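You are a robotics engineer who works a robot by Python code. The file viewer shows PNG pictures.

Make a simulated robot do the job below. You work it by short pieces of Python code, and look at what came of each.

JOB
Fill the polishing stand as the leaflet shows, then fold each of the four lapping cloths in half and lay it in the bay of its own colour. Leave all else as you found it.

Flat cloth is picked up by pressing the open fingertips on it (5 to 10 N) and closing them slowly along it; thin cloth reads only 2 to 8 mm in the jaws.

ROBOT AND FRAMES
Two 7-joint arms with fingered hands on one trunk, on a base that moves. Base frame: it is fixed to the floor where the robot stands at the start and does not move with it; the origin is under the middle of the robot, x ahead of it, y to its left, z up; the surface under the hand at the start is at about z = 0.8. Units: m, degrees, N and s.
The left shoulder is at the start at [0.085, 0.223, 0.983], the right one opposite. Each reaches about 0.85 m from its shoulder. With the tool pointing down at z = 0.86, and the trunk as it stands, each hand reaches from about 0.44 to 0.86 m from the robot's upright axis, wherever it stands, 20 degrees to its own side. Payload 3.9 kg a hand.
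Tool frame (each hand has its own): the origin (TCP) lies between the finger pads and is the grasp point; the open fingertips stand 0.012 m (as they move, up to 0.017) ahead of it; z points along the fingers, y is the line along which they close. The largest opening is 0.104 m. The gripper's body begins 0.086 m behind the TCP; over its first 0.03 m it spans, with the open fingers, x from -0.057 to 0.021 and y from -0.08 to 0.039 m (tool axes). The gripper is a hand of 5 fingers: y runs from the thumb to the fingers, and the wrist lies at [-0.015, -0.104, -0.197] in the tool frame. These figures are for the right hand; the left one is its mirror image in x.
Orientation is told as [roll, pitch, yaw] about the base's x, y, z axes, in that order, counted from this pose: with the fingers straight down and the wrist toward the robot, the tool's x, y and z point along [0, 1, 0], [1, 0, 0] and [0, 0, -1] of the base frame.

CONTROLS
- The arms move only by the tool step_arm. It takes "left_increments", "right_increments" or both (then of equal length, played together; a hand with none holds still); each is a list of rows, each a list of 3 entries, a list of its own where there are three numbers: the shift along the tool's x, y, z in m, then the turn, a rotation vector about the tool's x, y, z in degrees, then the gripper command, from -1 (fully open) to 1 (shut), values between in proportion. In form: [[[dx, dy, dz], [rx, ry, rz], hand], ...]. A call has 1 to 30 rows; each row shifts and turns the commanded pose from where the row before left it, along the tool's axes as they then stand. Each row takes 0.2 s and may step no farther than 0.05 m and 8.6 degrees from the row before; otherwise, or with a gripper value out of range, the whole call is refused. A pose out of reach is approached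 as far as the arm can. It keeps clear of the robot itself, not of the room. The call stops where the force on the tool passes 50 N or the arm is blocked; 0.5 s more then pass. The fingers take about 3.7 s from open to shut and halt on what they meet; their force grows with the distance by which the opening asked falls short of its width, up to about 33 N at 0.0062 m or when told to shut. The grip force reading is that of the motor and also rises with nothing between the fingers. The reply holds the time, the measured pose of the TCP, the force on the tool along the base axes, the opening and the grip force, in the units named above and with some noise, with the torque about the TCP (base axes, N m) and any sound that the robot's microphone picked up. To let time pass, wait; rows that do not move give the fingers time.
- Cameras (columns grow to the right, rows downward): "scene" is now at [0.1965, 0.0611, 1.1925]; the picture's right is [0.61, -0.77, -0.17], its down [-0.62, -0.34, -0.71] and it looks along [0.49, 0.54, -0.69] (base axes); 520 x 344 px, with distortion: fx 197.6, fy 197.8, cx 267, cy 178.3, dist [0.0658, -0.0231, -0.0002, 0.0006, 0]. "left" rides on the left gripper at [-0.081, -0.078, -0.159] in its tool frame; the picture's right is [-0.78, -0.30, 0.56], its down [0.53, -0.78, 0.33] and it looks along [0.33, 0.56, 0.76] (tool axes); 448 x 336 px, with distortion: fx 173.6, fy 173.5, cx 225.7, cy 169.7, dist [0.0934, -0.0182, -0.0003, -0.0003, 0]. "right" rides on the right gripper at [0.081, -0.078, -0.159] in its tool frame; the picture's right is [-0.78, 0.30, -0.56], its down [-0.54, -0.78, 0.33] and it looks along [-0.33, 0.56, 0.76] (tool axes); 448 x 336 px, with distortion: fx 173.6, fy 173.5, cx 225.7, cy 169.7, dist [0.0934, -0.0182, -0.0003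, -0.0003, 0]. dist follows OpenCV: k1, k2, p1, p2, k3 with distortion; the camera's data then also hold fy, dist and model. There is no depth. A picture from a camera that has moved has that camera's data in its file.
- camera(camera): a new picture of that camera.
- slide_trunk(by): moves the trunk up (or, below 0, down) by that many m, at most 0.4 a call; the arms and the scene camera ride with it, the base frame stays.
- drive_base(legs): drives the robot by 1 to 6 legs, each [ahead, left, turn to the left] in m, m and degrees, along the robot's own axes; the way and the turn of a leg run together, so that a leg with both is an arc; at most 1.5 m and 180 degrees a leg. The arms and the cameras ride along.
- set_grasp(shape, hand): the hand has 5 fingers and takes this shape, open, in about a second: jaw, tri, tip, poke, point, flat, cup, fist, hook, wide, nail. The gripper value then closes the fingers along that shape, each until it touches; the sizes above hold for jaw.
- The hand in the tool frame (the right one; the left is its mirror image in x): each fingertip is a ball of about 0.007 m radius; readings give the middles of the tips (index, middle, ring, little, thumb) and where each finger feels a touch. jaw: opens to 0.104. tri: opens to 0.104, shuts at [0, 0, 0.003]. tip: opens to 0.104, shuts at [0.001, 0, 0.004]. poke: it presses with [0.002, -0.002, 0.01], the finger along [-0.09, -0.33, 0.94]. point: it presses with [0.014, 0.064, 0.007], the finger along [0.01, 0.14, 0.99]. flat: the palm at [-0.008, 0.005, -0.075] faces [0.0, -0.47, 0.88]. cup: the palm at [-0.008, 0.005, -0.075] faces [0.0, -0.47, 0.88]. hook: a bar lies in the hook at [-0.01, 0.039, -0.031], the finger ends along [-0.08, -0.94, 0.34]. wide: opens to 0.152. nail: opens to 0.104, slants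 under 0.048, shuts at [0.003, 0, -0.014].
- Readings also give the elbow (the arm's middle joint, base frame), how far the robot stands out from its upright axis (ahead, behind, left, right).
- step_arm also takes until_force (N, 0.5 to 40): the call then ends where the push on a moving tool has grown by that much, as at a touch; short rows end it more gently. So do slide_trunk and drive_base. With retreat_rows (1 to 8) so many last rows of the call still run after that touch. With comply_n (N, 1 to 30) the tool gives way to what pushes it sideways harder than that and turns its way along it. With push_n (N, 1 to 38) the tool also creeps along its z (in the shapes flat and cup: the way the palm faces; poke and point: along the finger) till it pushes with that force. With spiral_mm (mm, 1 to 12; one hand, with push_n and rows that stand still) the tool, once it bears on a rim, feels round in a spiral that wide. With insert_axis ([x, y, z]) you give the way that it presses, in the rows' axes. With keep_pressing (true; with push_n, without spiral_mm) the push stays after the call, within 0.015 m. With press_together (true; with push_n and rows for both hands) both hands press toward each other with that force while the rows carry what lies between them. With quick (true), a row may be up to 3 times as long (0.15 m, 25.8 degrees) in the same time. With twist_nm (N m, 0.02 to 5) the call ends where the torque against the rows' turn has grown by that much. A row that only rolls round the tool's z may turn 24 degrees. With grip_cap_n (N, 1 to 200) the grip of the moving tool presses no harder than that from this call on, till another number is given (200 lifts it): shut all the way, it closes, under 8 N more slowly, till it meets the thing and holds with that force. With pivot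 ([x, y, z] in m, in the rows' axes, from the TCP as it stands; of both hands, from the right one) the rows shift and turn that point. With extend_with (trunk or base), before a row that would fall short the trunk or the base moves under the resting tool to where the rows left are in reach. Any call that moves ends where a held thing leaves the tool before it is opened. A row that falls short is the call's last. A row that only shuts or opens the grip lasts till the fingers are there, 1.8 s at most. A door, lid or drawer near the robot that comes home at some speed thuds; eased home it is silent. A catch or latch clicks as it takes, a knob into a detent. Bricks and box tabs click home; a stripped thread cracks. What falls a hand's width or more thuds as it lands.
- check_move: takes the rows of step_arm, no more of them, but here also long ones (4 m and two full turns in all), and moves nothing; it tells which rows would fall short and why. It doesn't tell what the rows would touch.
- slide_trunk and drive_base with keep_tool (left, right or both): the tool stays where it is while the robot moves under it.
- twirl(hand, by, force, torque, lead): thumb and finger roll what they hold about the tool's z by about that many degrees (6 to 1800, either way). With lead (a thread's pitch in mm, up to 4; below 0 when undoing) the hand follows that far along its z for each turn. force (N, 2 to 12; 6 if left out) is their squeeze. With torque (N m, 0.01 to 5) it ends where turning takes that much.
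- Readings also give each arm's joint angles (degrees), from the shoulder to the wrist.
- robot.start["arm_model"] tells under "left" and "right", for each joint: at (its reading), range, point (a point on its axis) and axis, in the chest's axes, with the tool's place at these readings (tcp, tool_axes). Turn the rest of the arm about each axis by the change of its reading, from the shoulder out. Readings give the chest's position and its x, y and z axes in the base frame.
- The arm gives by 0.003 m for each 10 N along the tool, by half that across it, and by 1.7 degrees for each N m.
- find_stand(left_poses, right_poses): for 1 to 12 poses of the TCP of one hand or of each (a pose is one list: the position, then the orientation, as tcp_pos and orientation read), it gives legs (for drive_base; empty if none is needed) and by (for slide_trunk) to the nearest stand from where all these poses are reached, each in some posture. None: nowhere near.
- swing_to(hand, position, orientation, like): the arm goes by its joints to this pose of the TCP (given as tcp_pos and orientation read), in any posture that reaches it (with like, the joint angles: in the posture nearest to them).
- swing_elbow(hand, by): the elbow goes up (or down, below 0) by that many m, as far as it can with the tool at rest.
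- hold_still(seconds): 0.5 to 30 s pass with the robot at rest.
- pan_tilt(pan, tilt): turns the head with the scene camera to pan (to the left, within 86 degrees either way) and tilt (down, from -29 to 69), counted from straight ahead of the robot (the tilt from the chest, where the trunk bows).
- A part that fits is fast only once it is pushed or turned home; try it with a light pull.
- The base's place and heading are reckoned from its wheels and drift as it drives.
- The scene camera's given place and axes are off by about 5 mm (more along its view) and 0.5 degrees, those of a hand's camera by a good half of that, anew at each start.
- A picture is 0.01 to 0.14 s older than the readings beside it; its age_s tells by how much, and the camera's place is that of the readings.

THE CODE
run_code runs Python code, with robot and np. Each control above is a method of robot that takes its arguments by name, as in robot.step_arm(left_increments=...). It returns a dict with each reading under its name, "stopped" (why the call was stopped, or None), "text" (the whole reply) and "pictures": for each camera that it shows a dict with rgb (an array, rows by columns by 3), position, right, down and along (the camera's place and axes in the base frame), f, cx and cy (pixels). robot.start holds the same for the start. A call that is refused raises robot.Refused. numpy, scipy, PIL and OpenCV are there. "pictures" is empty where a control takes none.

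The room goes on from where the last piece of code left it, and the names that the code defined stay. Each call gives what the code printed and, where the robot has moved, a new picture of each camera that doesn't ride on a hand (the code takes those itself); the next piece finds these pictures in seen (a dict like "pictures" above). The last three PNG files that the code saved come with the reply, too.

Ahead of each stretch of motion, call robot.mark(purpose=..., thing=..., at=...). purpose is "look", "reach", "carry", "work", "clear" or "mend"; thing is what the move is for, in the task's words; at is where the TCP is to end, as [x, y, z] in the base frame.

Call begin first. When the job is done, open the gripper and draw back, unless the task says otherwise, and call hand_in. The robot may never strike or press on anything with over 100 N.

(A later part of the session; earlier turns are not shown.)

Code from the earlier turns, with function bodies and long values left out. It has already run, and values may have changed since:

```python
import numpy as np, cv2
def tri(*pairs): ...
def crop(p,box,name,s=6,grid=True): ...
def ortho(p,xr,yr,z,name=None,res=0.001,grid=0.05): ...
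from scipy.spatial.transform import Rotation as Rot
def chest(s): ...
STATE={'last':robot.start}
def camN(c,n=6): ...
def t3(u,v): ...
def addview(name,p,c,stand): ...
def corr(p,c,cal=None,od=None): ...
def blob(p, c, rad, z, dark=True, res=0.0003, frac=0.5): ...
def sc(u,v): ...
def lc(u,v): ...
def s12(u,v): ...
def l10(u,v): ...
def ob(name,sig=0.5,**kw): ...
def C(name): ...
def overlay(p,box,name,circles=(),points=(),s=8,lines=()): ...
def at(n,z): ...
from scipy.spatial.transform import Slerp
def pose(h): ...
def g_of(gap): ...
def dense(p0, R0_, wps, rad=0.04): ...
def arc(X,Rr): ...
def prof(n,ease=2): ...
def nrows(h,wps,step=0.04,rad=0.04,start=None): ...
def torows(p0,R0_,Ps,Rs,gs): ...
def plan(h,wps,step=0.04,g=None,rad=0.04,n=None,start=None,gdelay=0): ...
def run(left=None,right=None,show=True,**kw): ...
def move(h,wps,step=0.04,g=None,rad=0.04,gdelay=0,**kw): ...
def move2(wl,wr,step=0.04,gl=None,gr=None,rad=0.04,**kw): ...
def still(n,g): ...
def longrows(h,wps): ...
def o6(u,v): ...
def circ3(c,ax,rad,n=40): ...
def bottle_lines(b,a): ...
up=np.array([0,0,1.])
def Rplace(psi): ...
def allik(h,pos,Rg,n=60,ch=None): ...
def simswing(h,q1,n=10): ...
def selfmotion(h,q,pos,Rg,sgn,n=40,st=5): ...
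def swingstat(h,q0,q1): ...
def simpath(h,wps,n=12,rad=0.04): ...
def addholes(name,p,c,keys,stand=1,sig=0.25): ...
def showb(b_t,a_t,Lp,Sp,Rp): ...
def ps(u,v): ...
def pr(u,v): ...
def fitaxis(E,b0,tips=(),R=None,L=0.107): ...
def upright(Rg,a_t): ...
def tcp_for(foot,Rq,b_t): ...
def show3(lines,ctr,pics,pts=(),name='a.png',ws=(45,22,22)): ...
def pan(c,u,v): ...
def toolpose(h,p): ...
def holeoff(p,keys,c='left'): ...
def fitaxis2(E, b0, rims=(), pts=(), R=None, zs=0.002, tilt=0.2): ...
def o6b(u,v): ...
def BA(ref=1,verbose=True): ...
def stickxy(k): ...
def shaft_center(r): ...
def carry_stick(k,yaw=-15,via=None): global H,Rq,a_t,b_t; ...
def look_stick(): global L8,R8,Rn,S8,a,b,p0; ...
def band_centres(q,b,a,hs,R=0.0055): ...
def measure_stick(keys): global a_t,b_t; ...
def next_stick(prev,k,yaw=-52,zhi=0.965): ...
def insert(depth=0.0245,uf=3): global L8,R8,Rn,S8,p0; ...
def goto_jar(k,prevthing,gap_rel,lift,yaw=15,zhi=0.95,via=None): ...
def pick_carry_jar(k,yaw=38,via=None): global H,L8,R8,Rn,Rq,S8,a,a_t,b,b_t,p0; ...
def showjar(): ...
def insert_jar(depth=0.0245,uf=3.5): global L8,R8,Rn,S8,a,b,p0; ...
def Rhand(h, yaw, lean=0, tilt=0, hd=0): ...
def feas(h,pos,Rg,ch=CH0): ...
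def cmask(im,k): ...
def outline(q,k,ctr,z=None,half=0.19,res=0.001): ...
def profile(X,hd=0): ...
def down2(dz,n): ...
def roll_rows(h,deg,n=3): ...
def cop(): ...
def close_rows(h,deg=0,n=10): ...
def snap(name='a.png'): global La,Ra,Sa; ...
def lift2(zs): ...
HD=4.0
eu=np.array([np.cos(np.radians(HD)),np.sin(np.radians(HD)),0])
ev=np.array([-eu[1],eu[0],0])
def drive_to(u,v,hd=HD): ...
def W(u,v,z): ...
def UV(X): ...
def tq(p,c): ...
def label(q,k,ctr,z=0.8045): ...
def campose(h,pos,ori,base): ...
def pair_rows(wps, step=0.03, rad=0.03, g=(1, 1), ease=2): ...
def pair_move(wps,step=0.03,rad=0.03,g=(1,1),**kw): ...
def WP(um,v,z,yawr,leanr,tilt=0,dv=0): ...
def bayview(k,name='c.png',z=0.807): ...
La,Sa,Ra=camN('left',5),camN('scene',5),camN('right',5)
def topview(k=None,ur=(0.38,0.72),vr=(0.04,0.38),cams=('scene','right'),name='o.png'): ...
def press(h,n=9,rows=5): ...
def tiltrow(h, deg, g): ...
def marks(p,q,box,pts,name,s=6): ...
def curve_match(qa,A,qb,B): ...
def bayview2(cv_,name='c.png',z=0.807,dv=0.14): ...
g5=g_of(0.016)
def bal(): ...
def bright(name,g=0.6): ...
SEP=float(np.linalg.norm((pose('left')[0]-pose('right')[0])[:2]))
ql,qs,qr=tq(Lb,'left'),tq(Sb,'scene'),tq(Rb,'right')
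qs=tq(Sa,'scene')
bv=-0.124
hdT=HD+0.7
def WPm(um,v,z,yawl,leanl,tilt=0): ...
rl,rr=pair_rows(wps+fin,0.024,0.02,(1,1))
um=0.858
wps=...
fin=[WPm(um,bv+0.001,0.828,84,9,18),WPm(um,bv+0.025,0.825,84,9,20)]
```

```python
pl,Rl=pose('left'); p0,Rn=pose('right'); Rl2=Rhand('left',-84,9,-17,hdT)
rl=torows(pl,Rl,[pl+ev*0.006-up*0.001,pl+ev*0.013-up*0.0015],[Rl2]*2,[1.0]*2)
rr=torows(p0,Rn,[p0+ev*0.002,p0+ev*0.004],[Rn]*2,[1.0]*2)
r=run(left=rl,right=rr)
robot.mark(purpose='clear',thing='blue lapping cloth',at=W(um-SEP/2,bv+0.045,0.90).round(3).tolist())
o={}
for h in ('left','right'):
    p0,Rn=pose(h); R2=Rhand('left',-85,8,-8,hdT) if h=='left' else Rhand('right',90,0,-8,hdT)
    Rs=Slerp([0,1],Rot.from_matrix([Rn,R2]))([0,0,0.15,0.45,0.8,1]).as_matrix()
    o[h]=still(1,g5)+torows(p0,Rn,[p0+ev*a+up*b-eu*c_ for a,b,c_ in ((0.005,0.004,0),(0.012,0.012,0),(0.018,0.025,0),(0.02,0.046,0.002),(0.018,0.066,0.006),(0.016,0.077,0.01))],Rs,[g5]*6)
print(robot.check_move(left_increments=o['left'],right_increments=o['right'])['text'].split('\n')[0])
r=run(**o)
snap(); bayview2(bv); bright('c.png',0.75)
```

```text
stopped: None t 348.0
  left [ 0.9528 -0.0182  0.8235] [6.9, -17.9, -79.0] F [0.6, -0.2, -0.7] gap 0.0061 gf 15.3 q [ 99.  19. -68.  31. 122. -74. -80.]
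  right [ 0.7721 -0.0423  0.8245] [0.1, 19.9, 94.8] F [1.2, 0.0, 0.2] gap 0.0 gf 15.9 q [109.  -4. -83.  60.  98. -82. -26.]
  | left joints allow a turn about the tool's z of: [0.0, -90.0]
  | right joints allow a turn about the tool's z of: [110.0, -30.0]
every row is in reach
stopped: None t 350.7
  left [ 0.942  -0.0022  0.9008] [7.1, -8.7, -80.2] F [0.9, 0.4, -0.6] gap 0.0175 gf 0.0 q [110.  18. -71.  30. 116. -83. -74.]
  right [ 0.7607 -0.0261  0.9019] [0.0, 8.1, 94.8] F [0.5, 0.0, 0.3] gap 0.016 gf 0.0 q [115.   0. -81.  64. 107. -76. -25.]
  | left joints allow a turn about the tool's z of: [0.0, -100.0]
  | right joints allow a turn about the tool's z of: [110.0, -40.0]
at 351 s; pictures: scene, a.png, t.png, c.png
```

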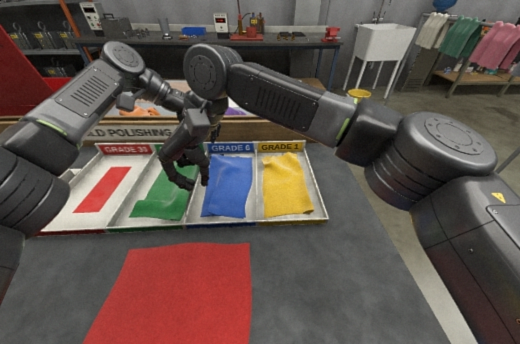

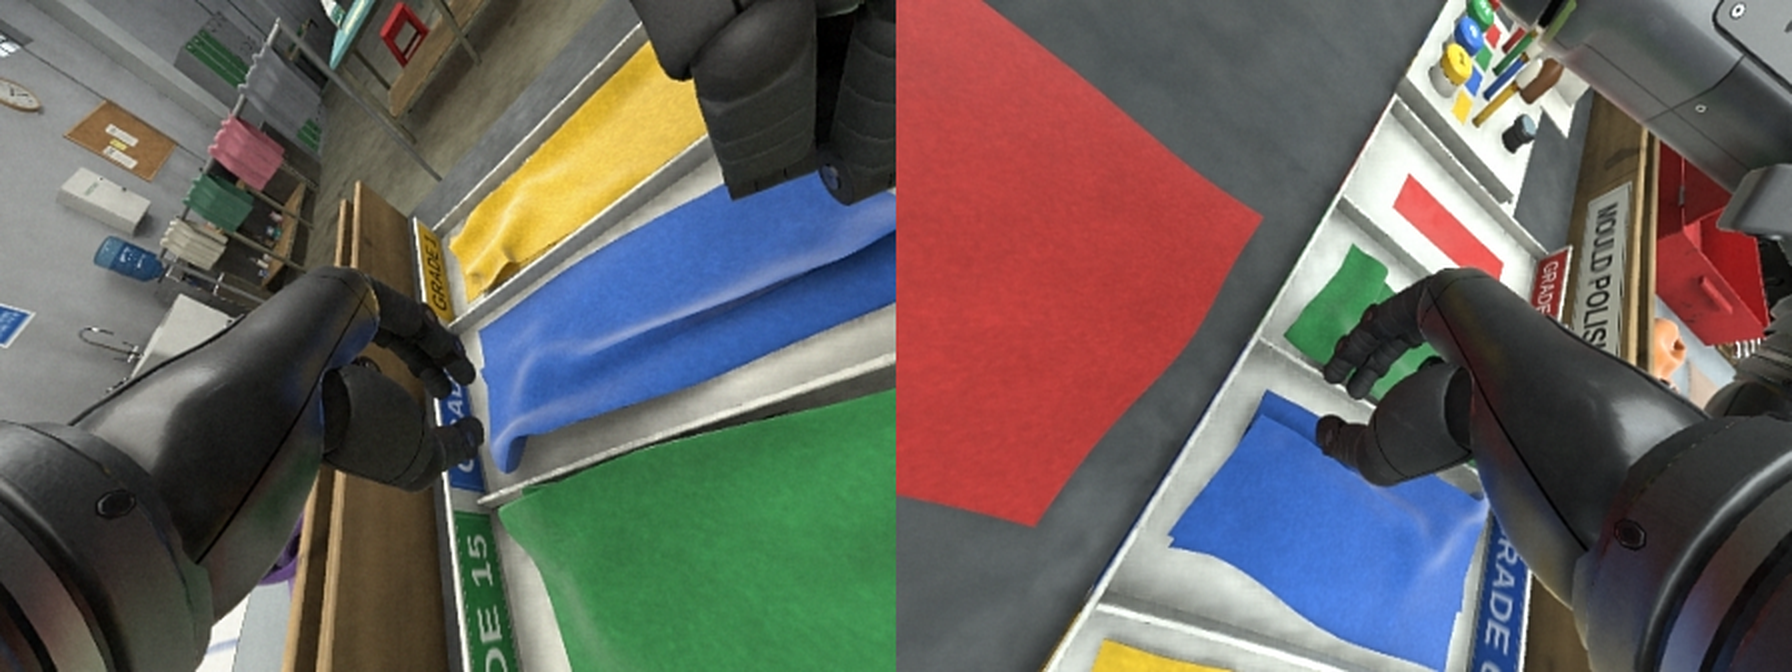

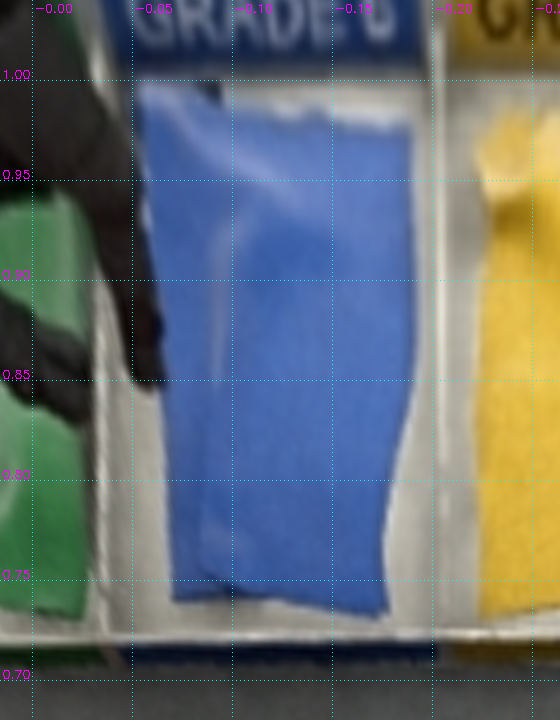

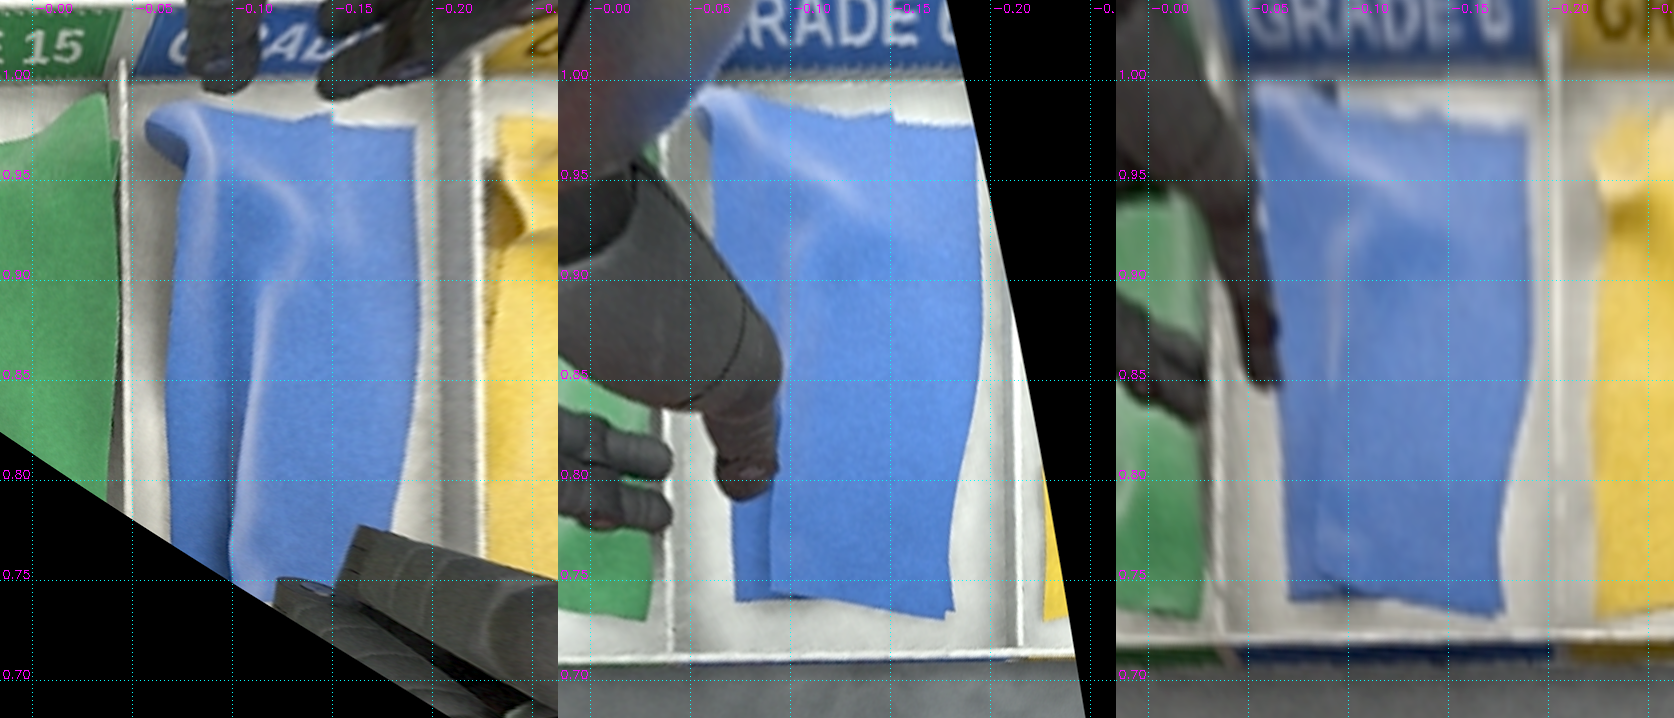

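```python
Lb,Sb,Rb=camN('left',8),camN('scene',8),camN('right',8); ql,qs,qr=tq(Lb,'left'),tq(Sb,'scene'),tq(Rb,'right')
crop(Lb,(225,130,345,260),'c1.png',s=9); crop(Rb,(215,225,320,336),'c2.png',s=9); crop(Sb,(195,140,270,225),'c3.png',s=12)
for n_ in ('c1.png','c2.png','c3.png'): bright(n_,0.7)
```

```text
at 351 s; pictures: c1.png, c2.png, c3.png
```

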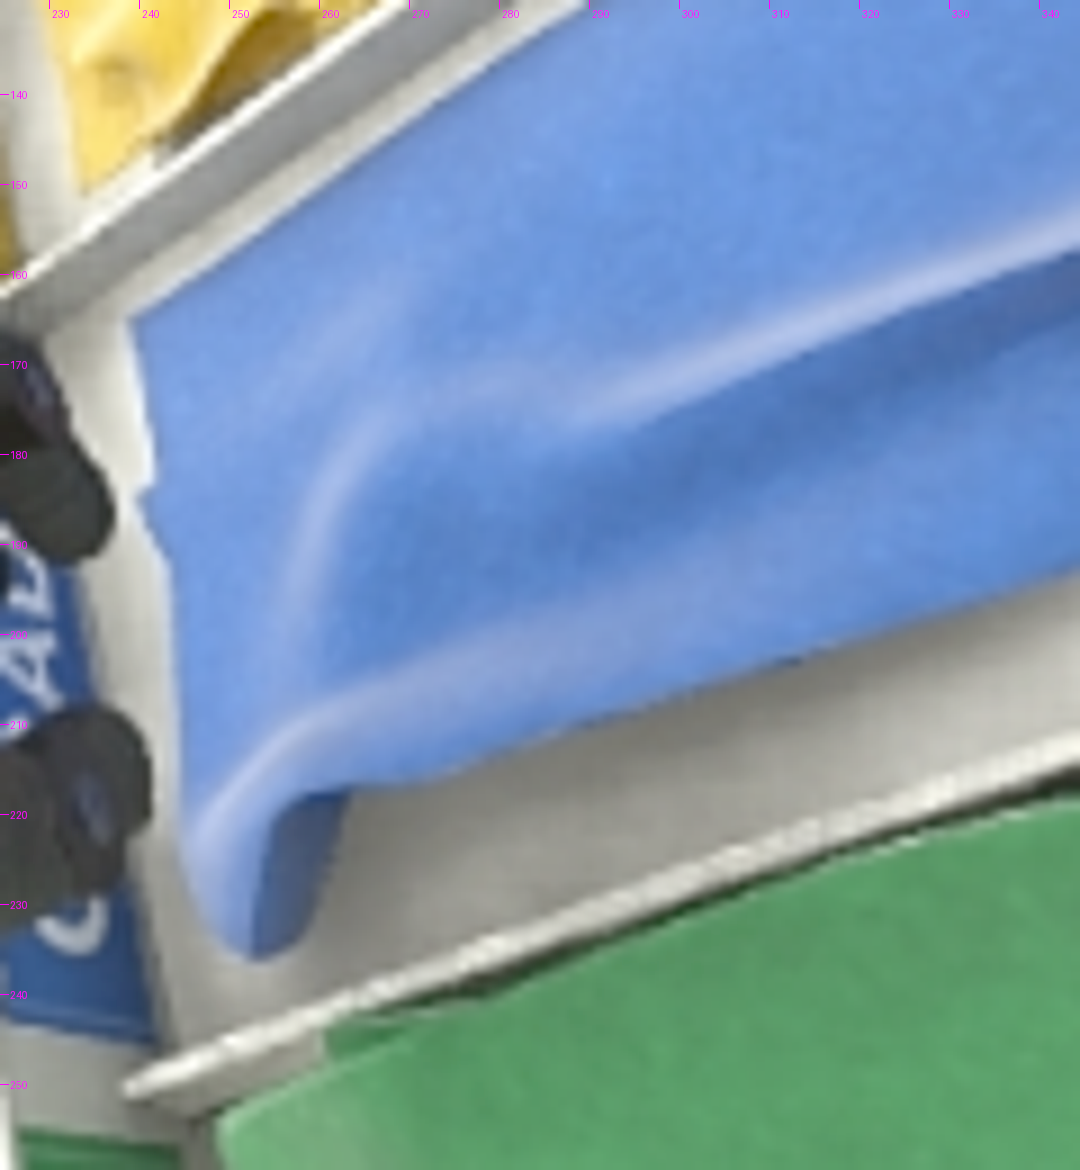

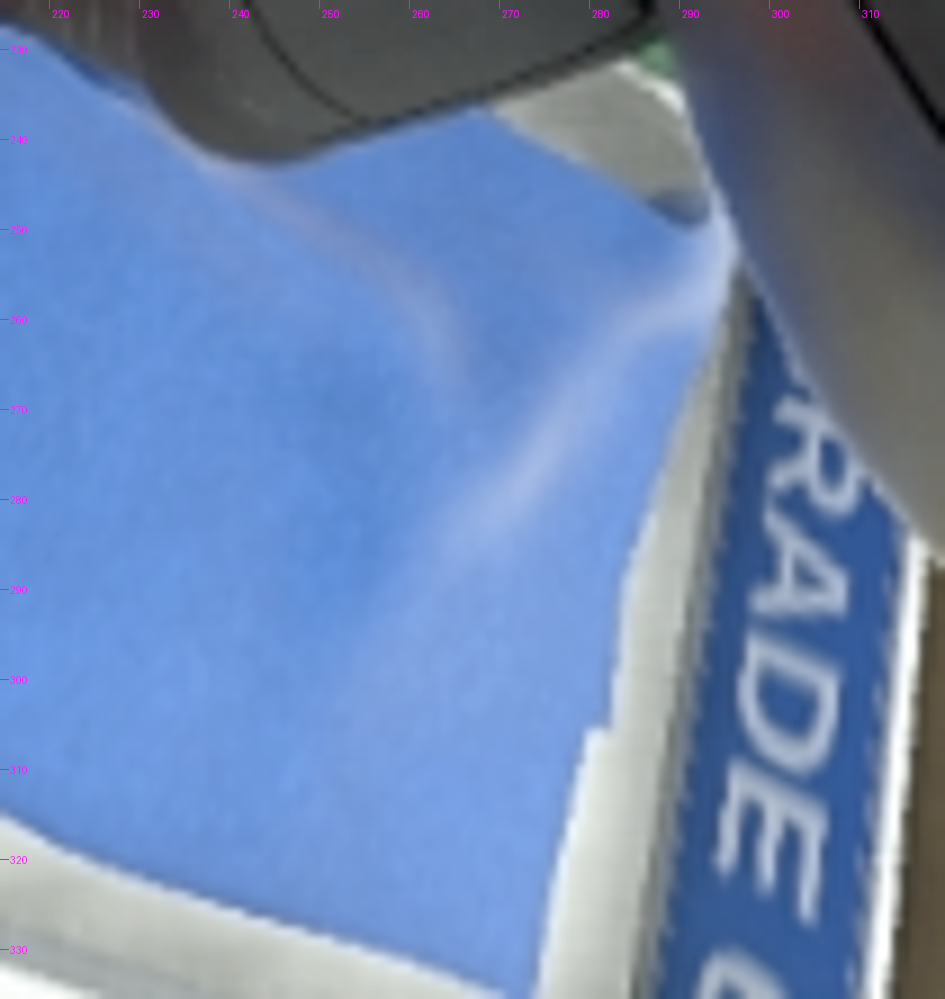

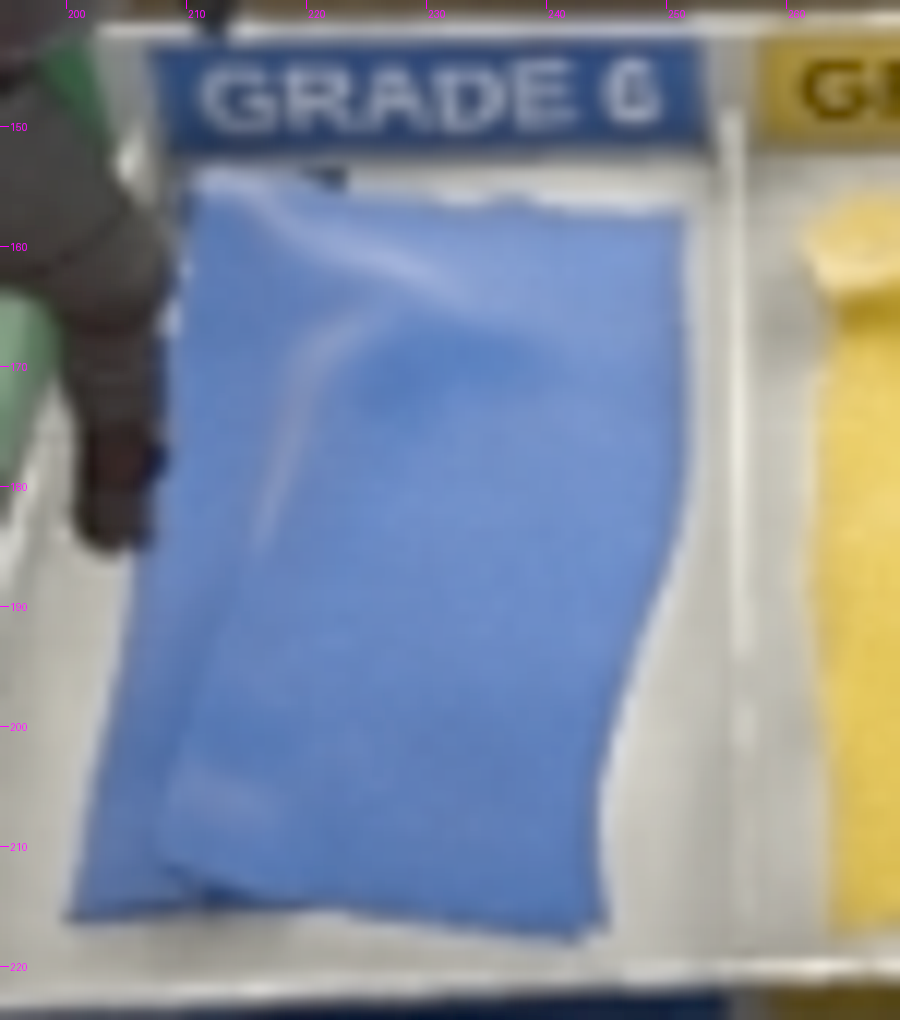

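```python
robot.mark(purpose='mend',thing='blue lapping cloth',at=W(0.962,-0.148,0.816).round(3).tolist())
Rm=Rhand('left',-84,13,2,hdT); print(feas('left',W(0.962,-0.15,0.816),Rm,ch=chest(STATE['last'])))
rows=plan('left',[(W(0.952,-0.112,0.86),Rm),(W(0.962,-0.120,0.8195),Rm)],step=0.022,rad=0.02)
t=robot.check_move(left_increments=rows)['text']; print(t)
if t.startswith('every'):
    r=run(left=rows)
    r=run(left=still(5,g5),push_n=3,keep_pressing=True)
    p0,Rn=pose('left')
    r=run(left=torows(p0,Rn,[p0-ev*a for a in (0.004,0.009,0.013)],[Rn]*3,[g5]*3),push_n=3,keep_pressing=True)
    print(UV(pose('left')[0])); snap(); bayview2(bv); bright('c.png',0.75)
```

```text
(array([105.30561976,   8.4247951 , -81.08329031,  30.85886979,
       110.60275103, -68.08671961, -70.83126752]), np.float64(8.499557036149089e-05))
every row is in reach
left fingertips at the last pose, as now bent (base frame): [[0.964, -0.069, 0.813], [0.98, -0.066, 0.817], [0.978, -0.045, 0.879], [0.987, -0.042, 0.888], [0.965, -0.037, 0.817]]
stopped: None t 352.5
  left [ 0.9672 -0.0531  0.8199] [13.0, 0.5, -79.1] F [0.3, 0.4, -0.2] gap 0.0175 gf 0.1 q [105.  13. -79.  34. 109. -70. -71.]
  | left joints allow a turn about the tool's z of: [0.0, -30.0]
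stopped: None t 353.6
  left [ 0.9677 -0.0538  0.8196] [13.0, 0.3, -79.1] F [0.8, 0.7, 4.5] gap 0.0164 gf 0.1 q [105.  12. -79.  34. 109. -70. -71.]
  | left joints allow a turn about the tool's z of: [0.0, -30.0]
stopped: None t 354.8
  left [ 0.969  -0.067   0.8177] [13.0, 0.5, -79.1] F [0.6, -0.2, 0.9] gap 0.0151 gf 0.0 q [105.  11. -79.  33. 109. -69. -70.]
  | left joints allow a turn about the tool's z of: [0.0, -20.0]
[ 0.96196588 -0.13443081  0.8177    ]
at 355 s; pictures: scene, a.png, t.png, c.png
```

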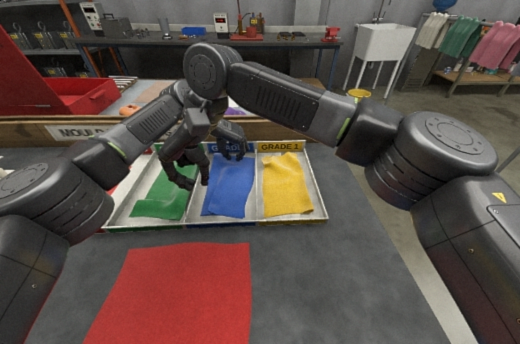

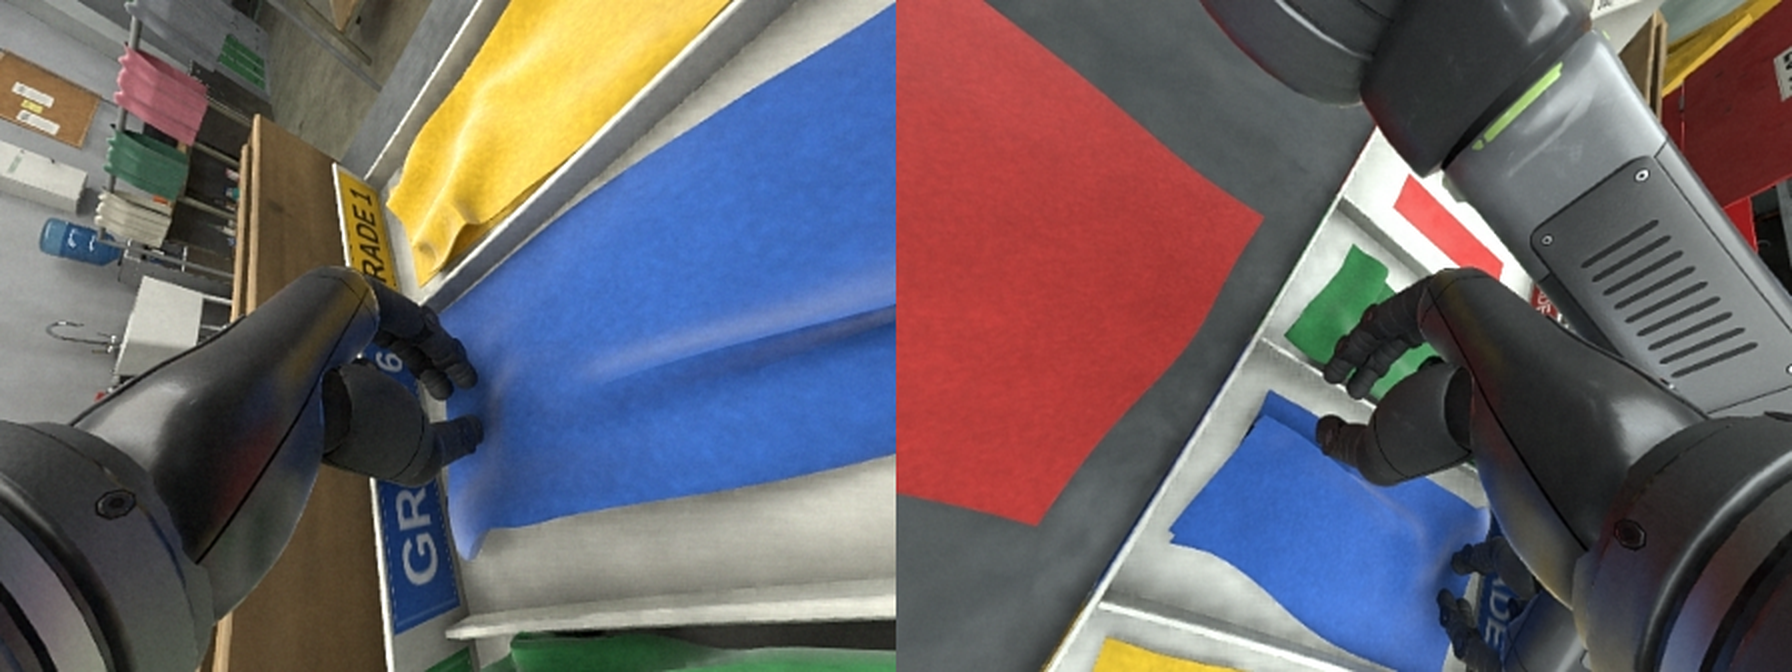

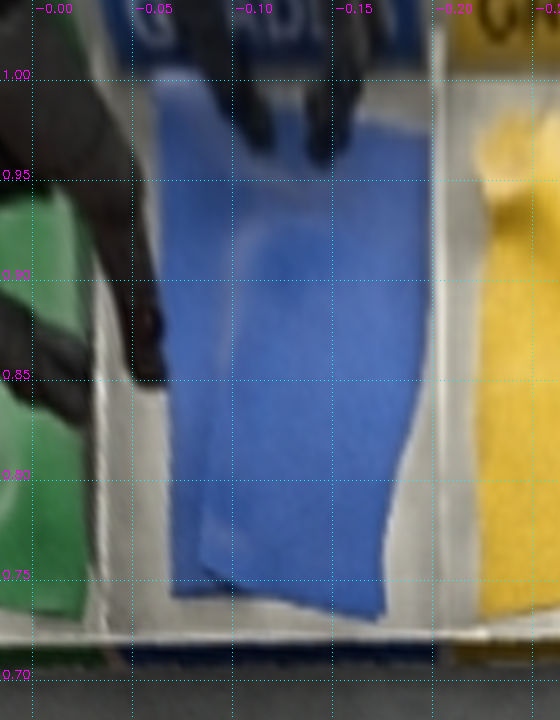

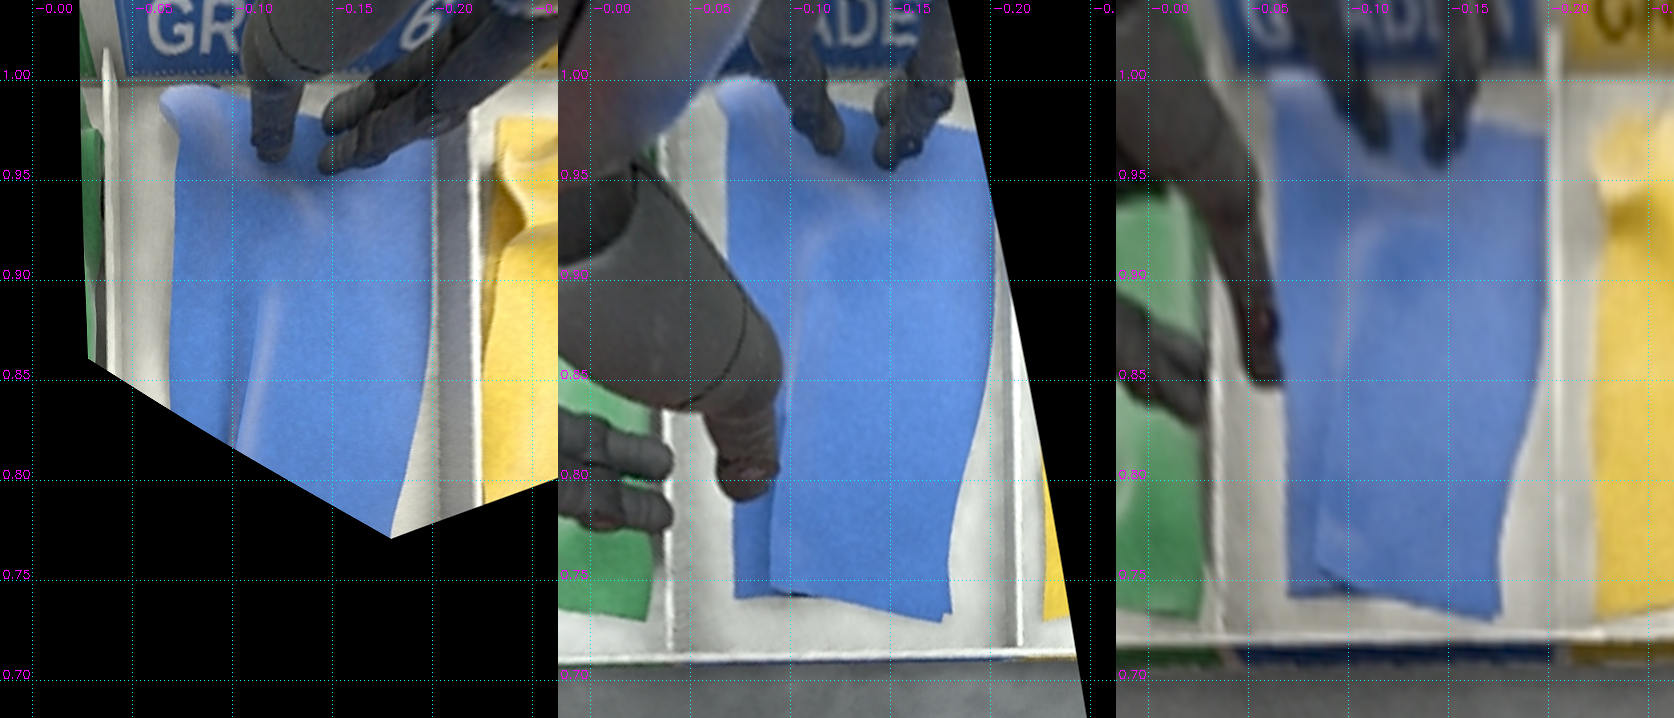

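```python
Lb,Sb,Rb=camN('left',8),camN('scene',8),camN('right',8); ql,qs,qr=tq(Lb,'left'),tq(Sb,'scene'),tq(Rb,'right')
pts=[('old',[0.985,-0.15,0.806]),('new',[0.985,-0.163,0.806])]
marks(Lb,ql,(195,140,275,290),pts,'c1.png',7); marks(Rb,qr,(250,240,320,336),pts,'c2.png',11); marks(Sb,qs,(200,140,265,180),pts,'c3.png',16)
for n_ in ('c1.png','c2.png','c3.png'): bright(n_,0.6)
```

```text
at 355 s; pictures: c1.png, c2.png, c3.png
```

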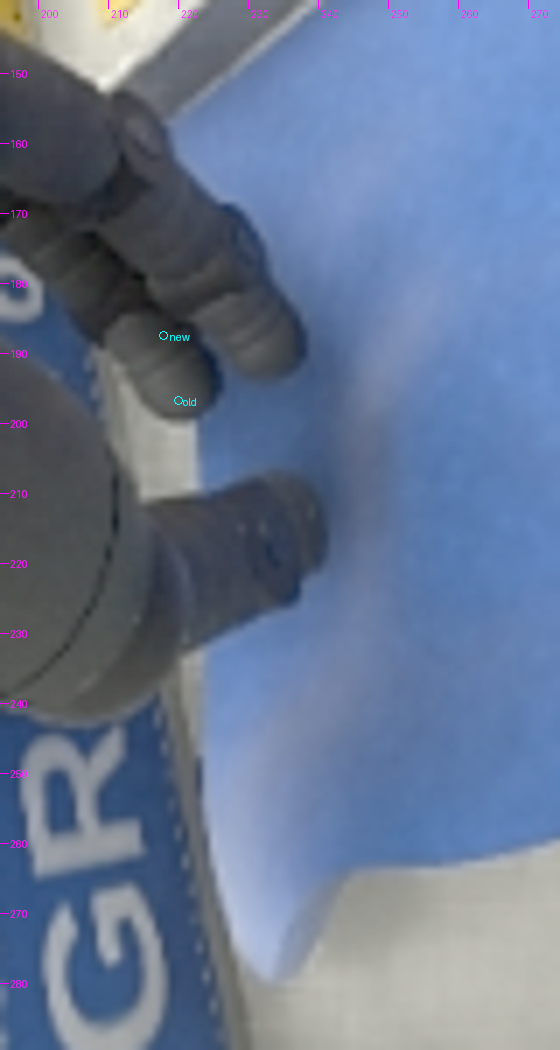

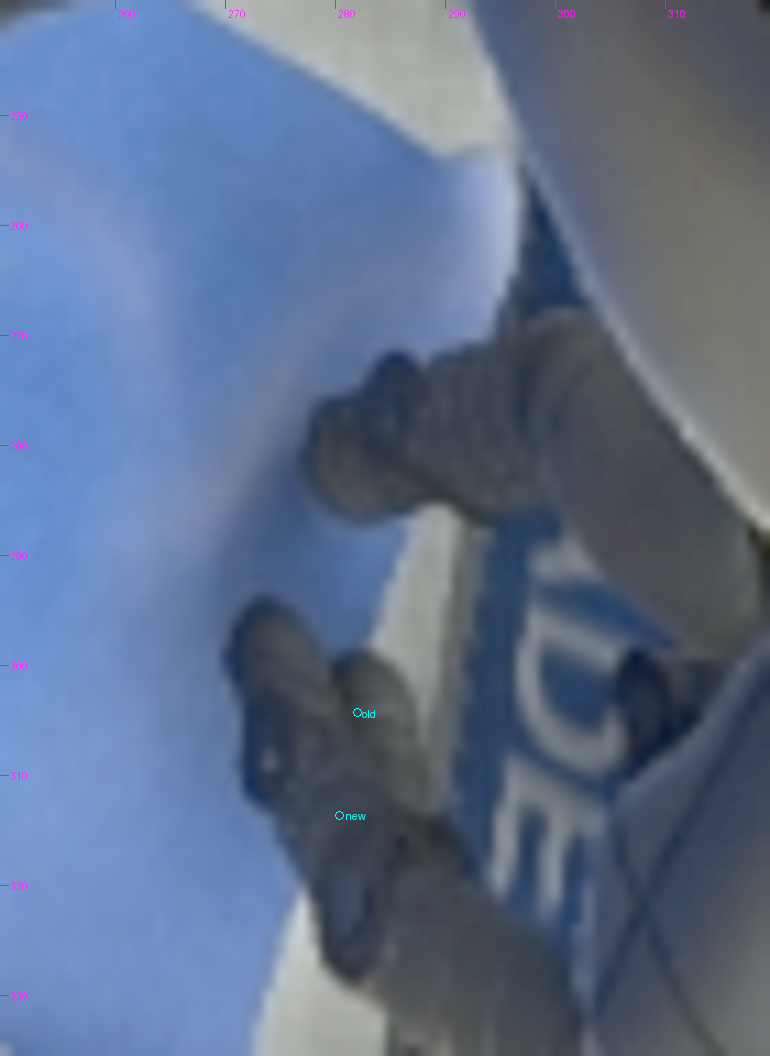

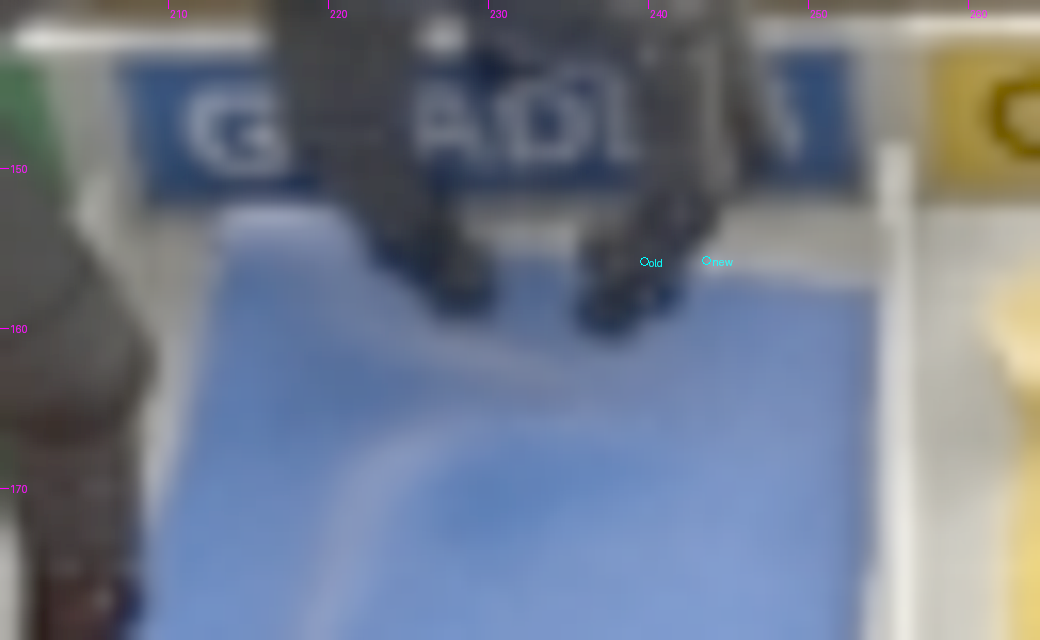

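```python
robot.mark(purpose='mend',thing='blue lapping cloth',at=W(0.962,-0.10,0.818).round(3).tolist())
p0,Rn=pose('left')
r=run(left=torows(p0,Rn,[p0+ev*a for a in (0.003,0.009,0.016,0.022,0.025)],[Rn]*5,[g5]*5),push_n=2.5,keep_pressing=True)
print(UV(pose('left')[0])); snap(); bayview2(bv); bright('c.png',0.75)
```

```text
stopped: None t 356.6
  left [ 0.9665 -0.0416  0.8202] [13.0, 0.4, -79.1] F [0.8, -0.4, 1.7] gap 0.014 gf 0.0 q [105.  14. -78.  34. 108. -70. -72.]
  | left joints allow a turn about the tool's z of: [0.0, -30.0]
[ 0.96124379 -0.1089183   0.8202    ]
at 357 s; pictures: scene, a.png, t.png, c.png
```

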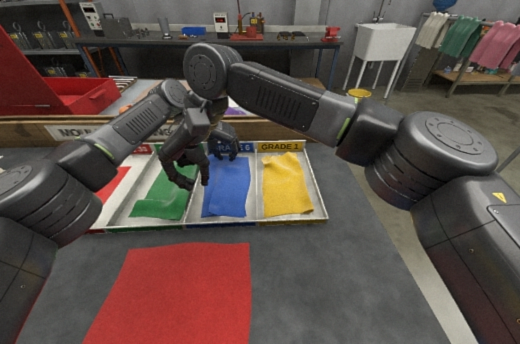

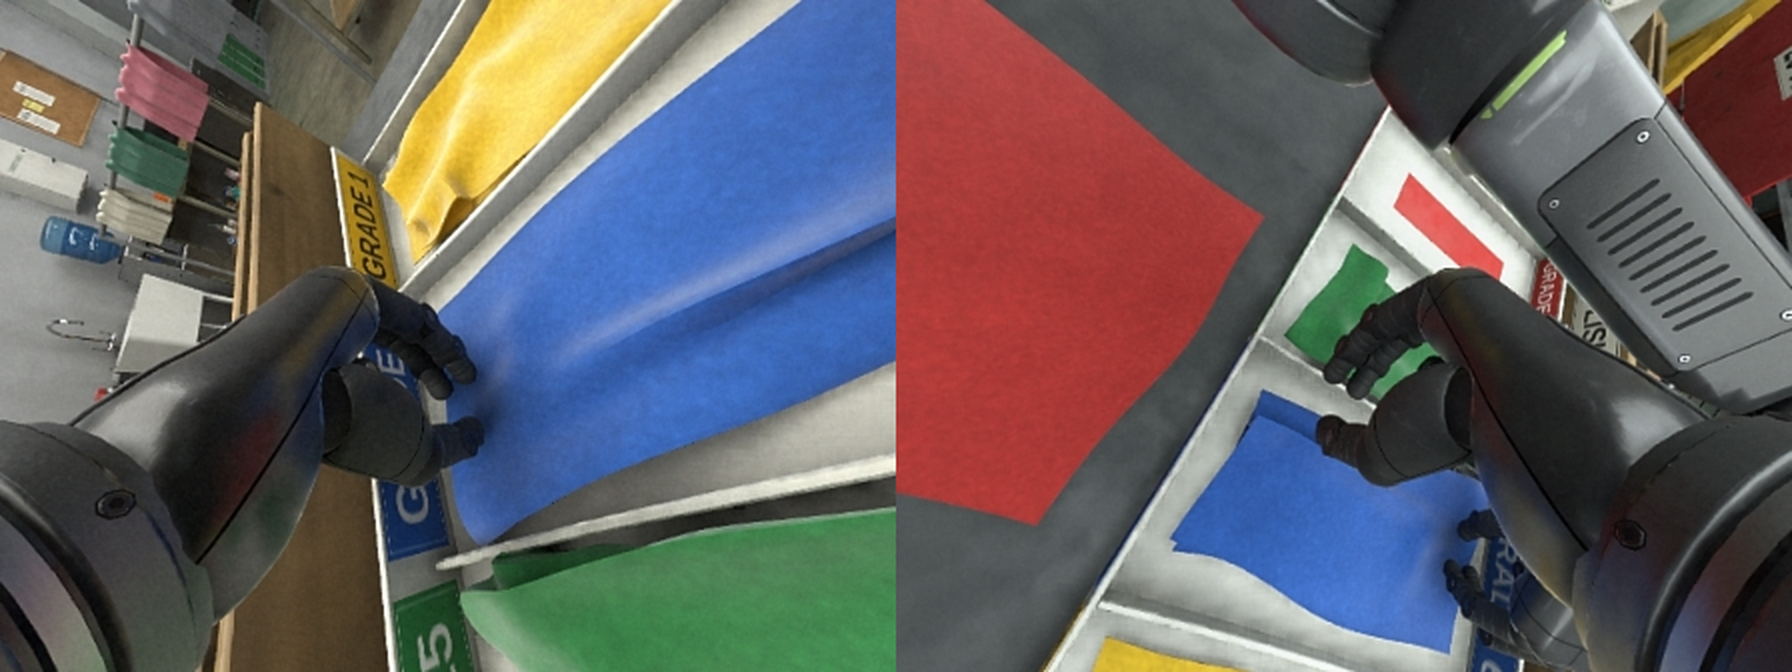

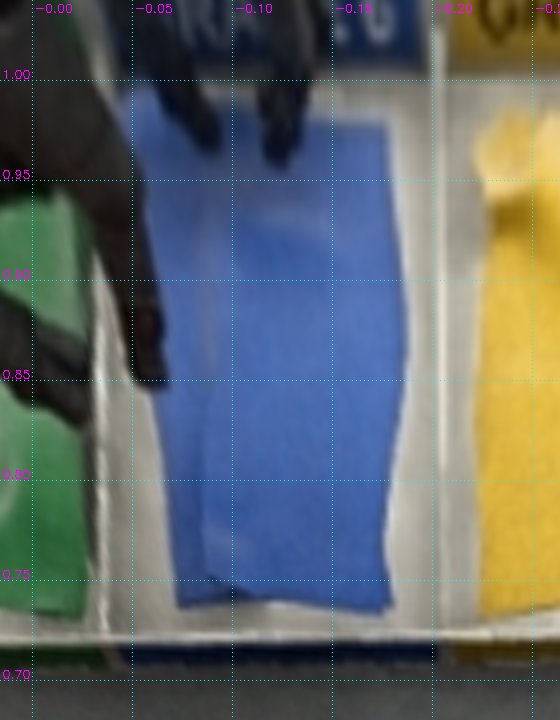

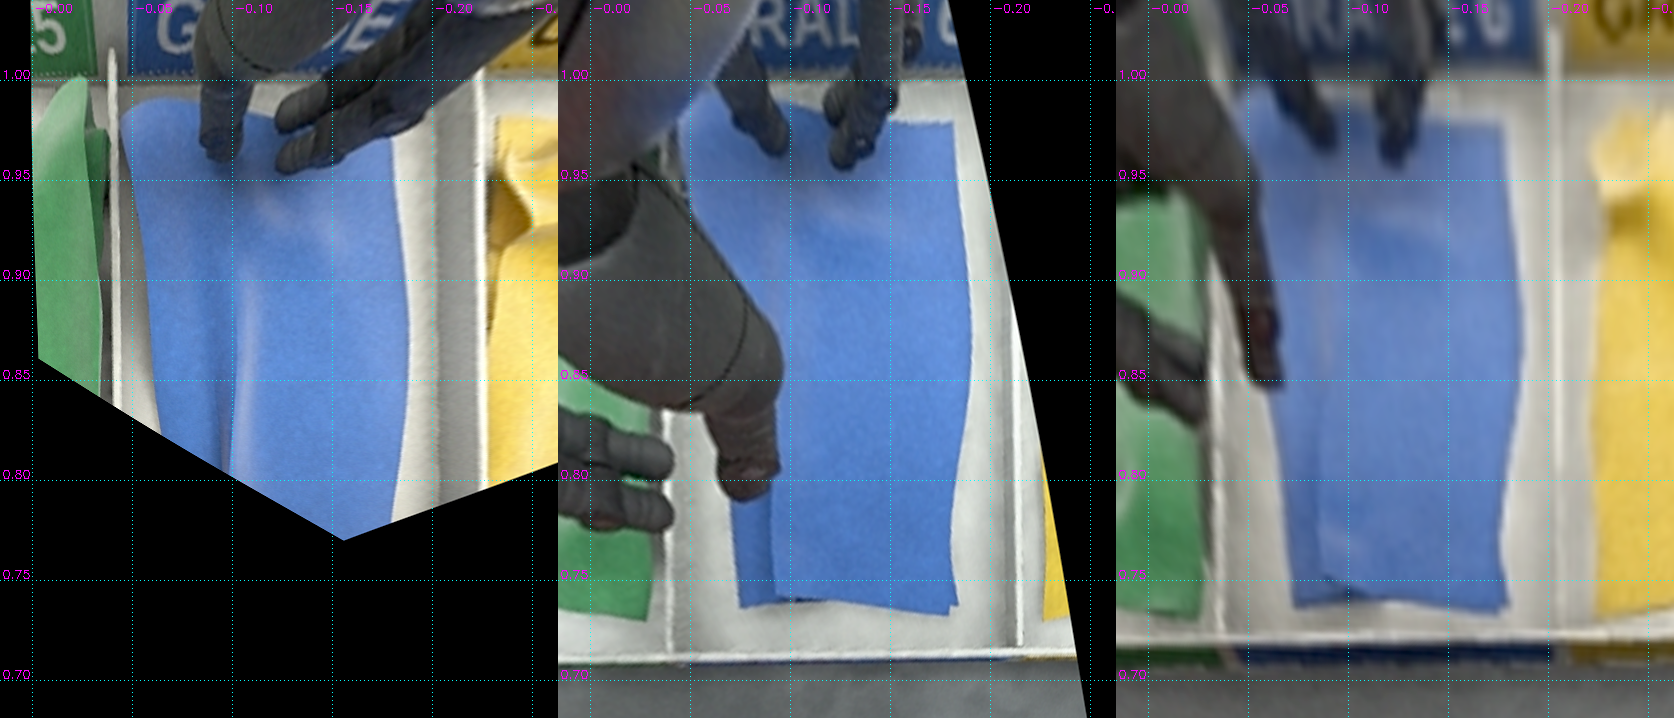

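```python
Lb,Sb,Rb=camN('left',10),camN('scene',8),camN('right',10); ql,qs,qr=tq(Lb,'left'),tq(Sb,'scene'),tq(Rb,'right')
pts=[('old',[0.985,-0.15,0.806]),('new',[0.985,-0.138,0.806])]
marks(Lb,ql,(185,140,275,290),pts,'c1.png',7); marks(Rb,qr,(255,235,315,336),pts,'c2.png',11); marks(Sb,qs,(200,140,265,180),pts,'c3.png',16)
for n_ in ('c1.png','c2.png','c3.png'): bright(n_,0.6)
```

```text
at 357 s; pictures: c1.png, c2.png, c3.png
```

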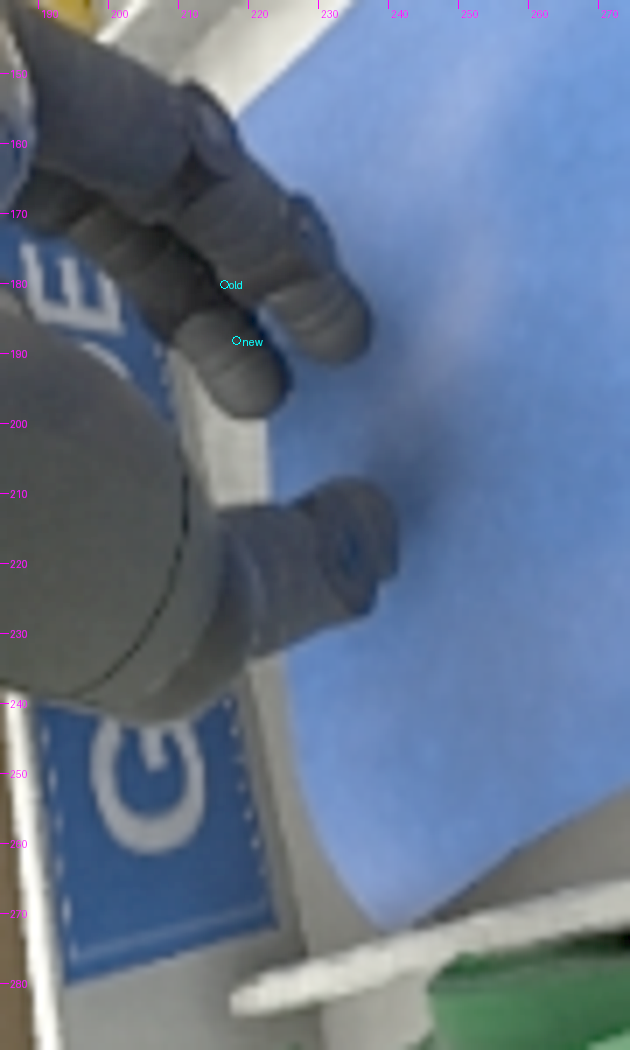

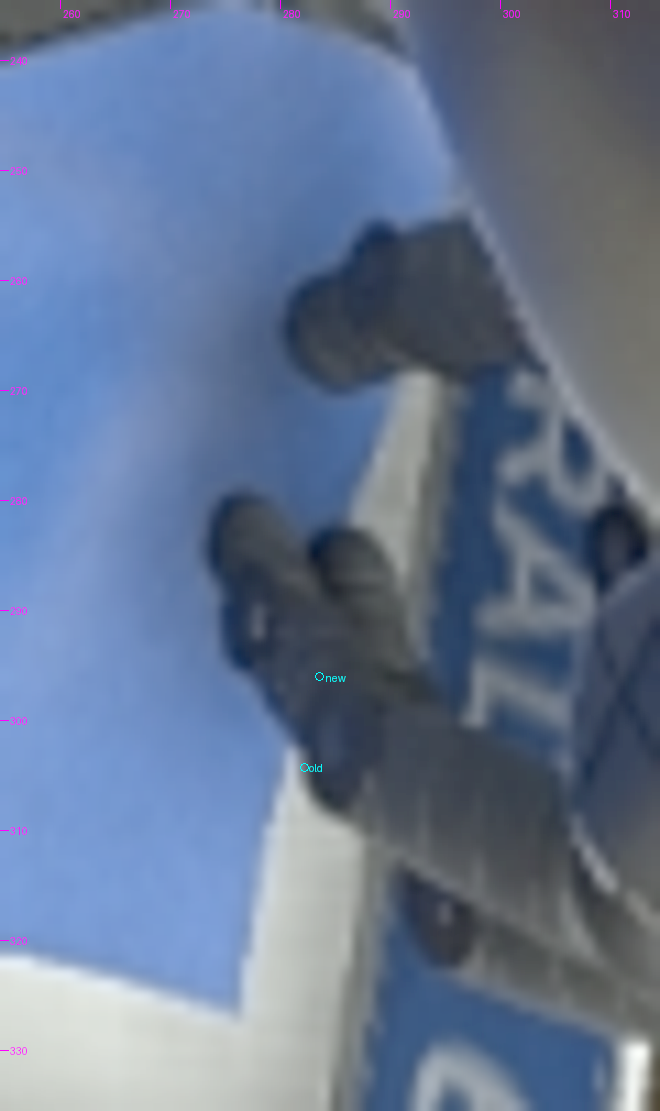

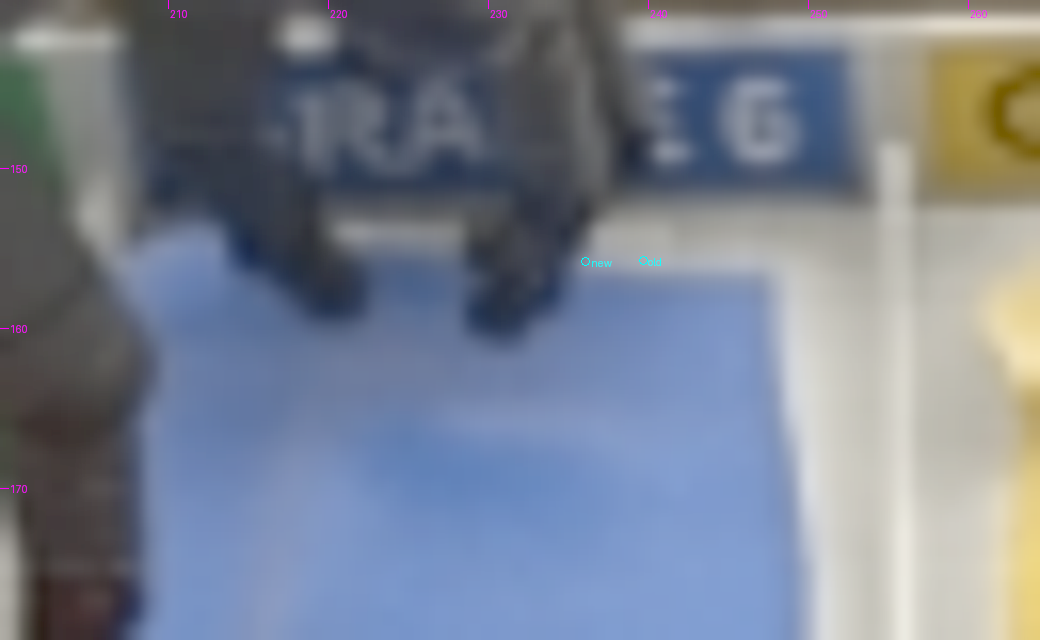

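```python
robot.mark(purpose='mend',thing='blue lapping cloth',at=W(0.957,-0.148,0.819).round(3).tolist())
p0,Rn=pose('left'); d=-ev*0.039-eu*0.004
r=run(left=torows(p0,Rn,[p0+d*a for a in (0.08,0.24,0.44,0.64,0.82,0.95,1)],[Rn]*7,[g5]*7),push_n=3)
print(UV(pose('left')[0]))
g6=g_of(0.034); Rm2=Rhand('left',-86,8,0,hdT)
r=move('left',[(W(0.957,-0.146,0.845),Rn),(W(0.950,-0.10,0.855),Rm2)],step=0.02,g=g6,rad=0.015,gdelay=2)
snap(); bayview2(bv); bright('c.png',0.75)
```

```text
stopped: None t 358.5
  left [ 0.9653 -0.0799  0.8196] [13.1, 0.4, -79.1] F [1.0, 1.7, 5.1] gap 0.0144 gf 0.0 q [104.  11. -78.  36. 106. -68. -68.]
  | left joints allow a turn about the tool's z of: [0.0, -10.0]
[ 0.95737504 -0.14704129  0.8196    ]
stopped: None t 360.9
  left [ 0.9555 -0.0346  0.8518] [8.3, -0.3, -81.8] F [0.3, 0.4, -0.5] gap 0.0304 gf 0.1 q [108.   9. -74.  23. 109. -81. -76.]
  | left joints allow a turn about the tool's z of: [0.0, -60.0]
at 361 s; pictures: scene, a.png, t.png, c.png
```

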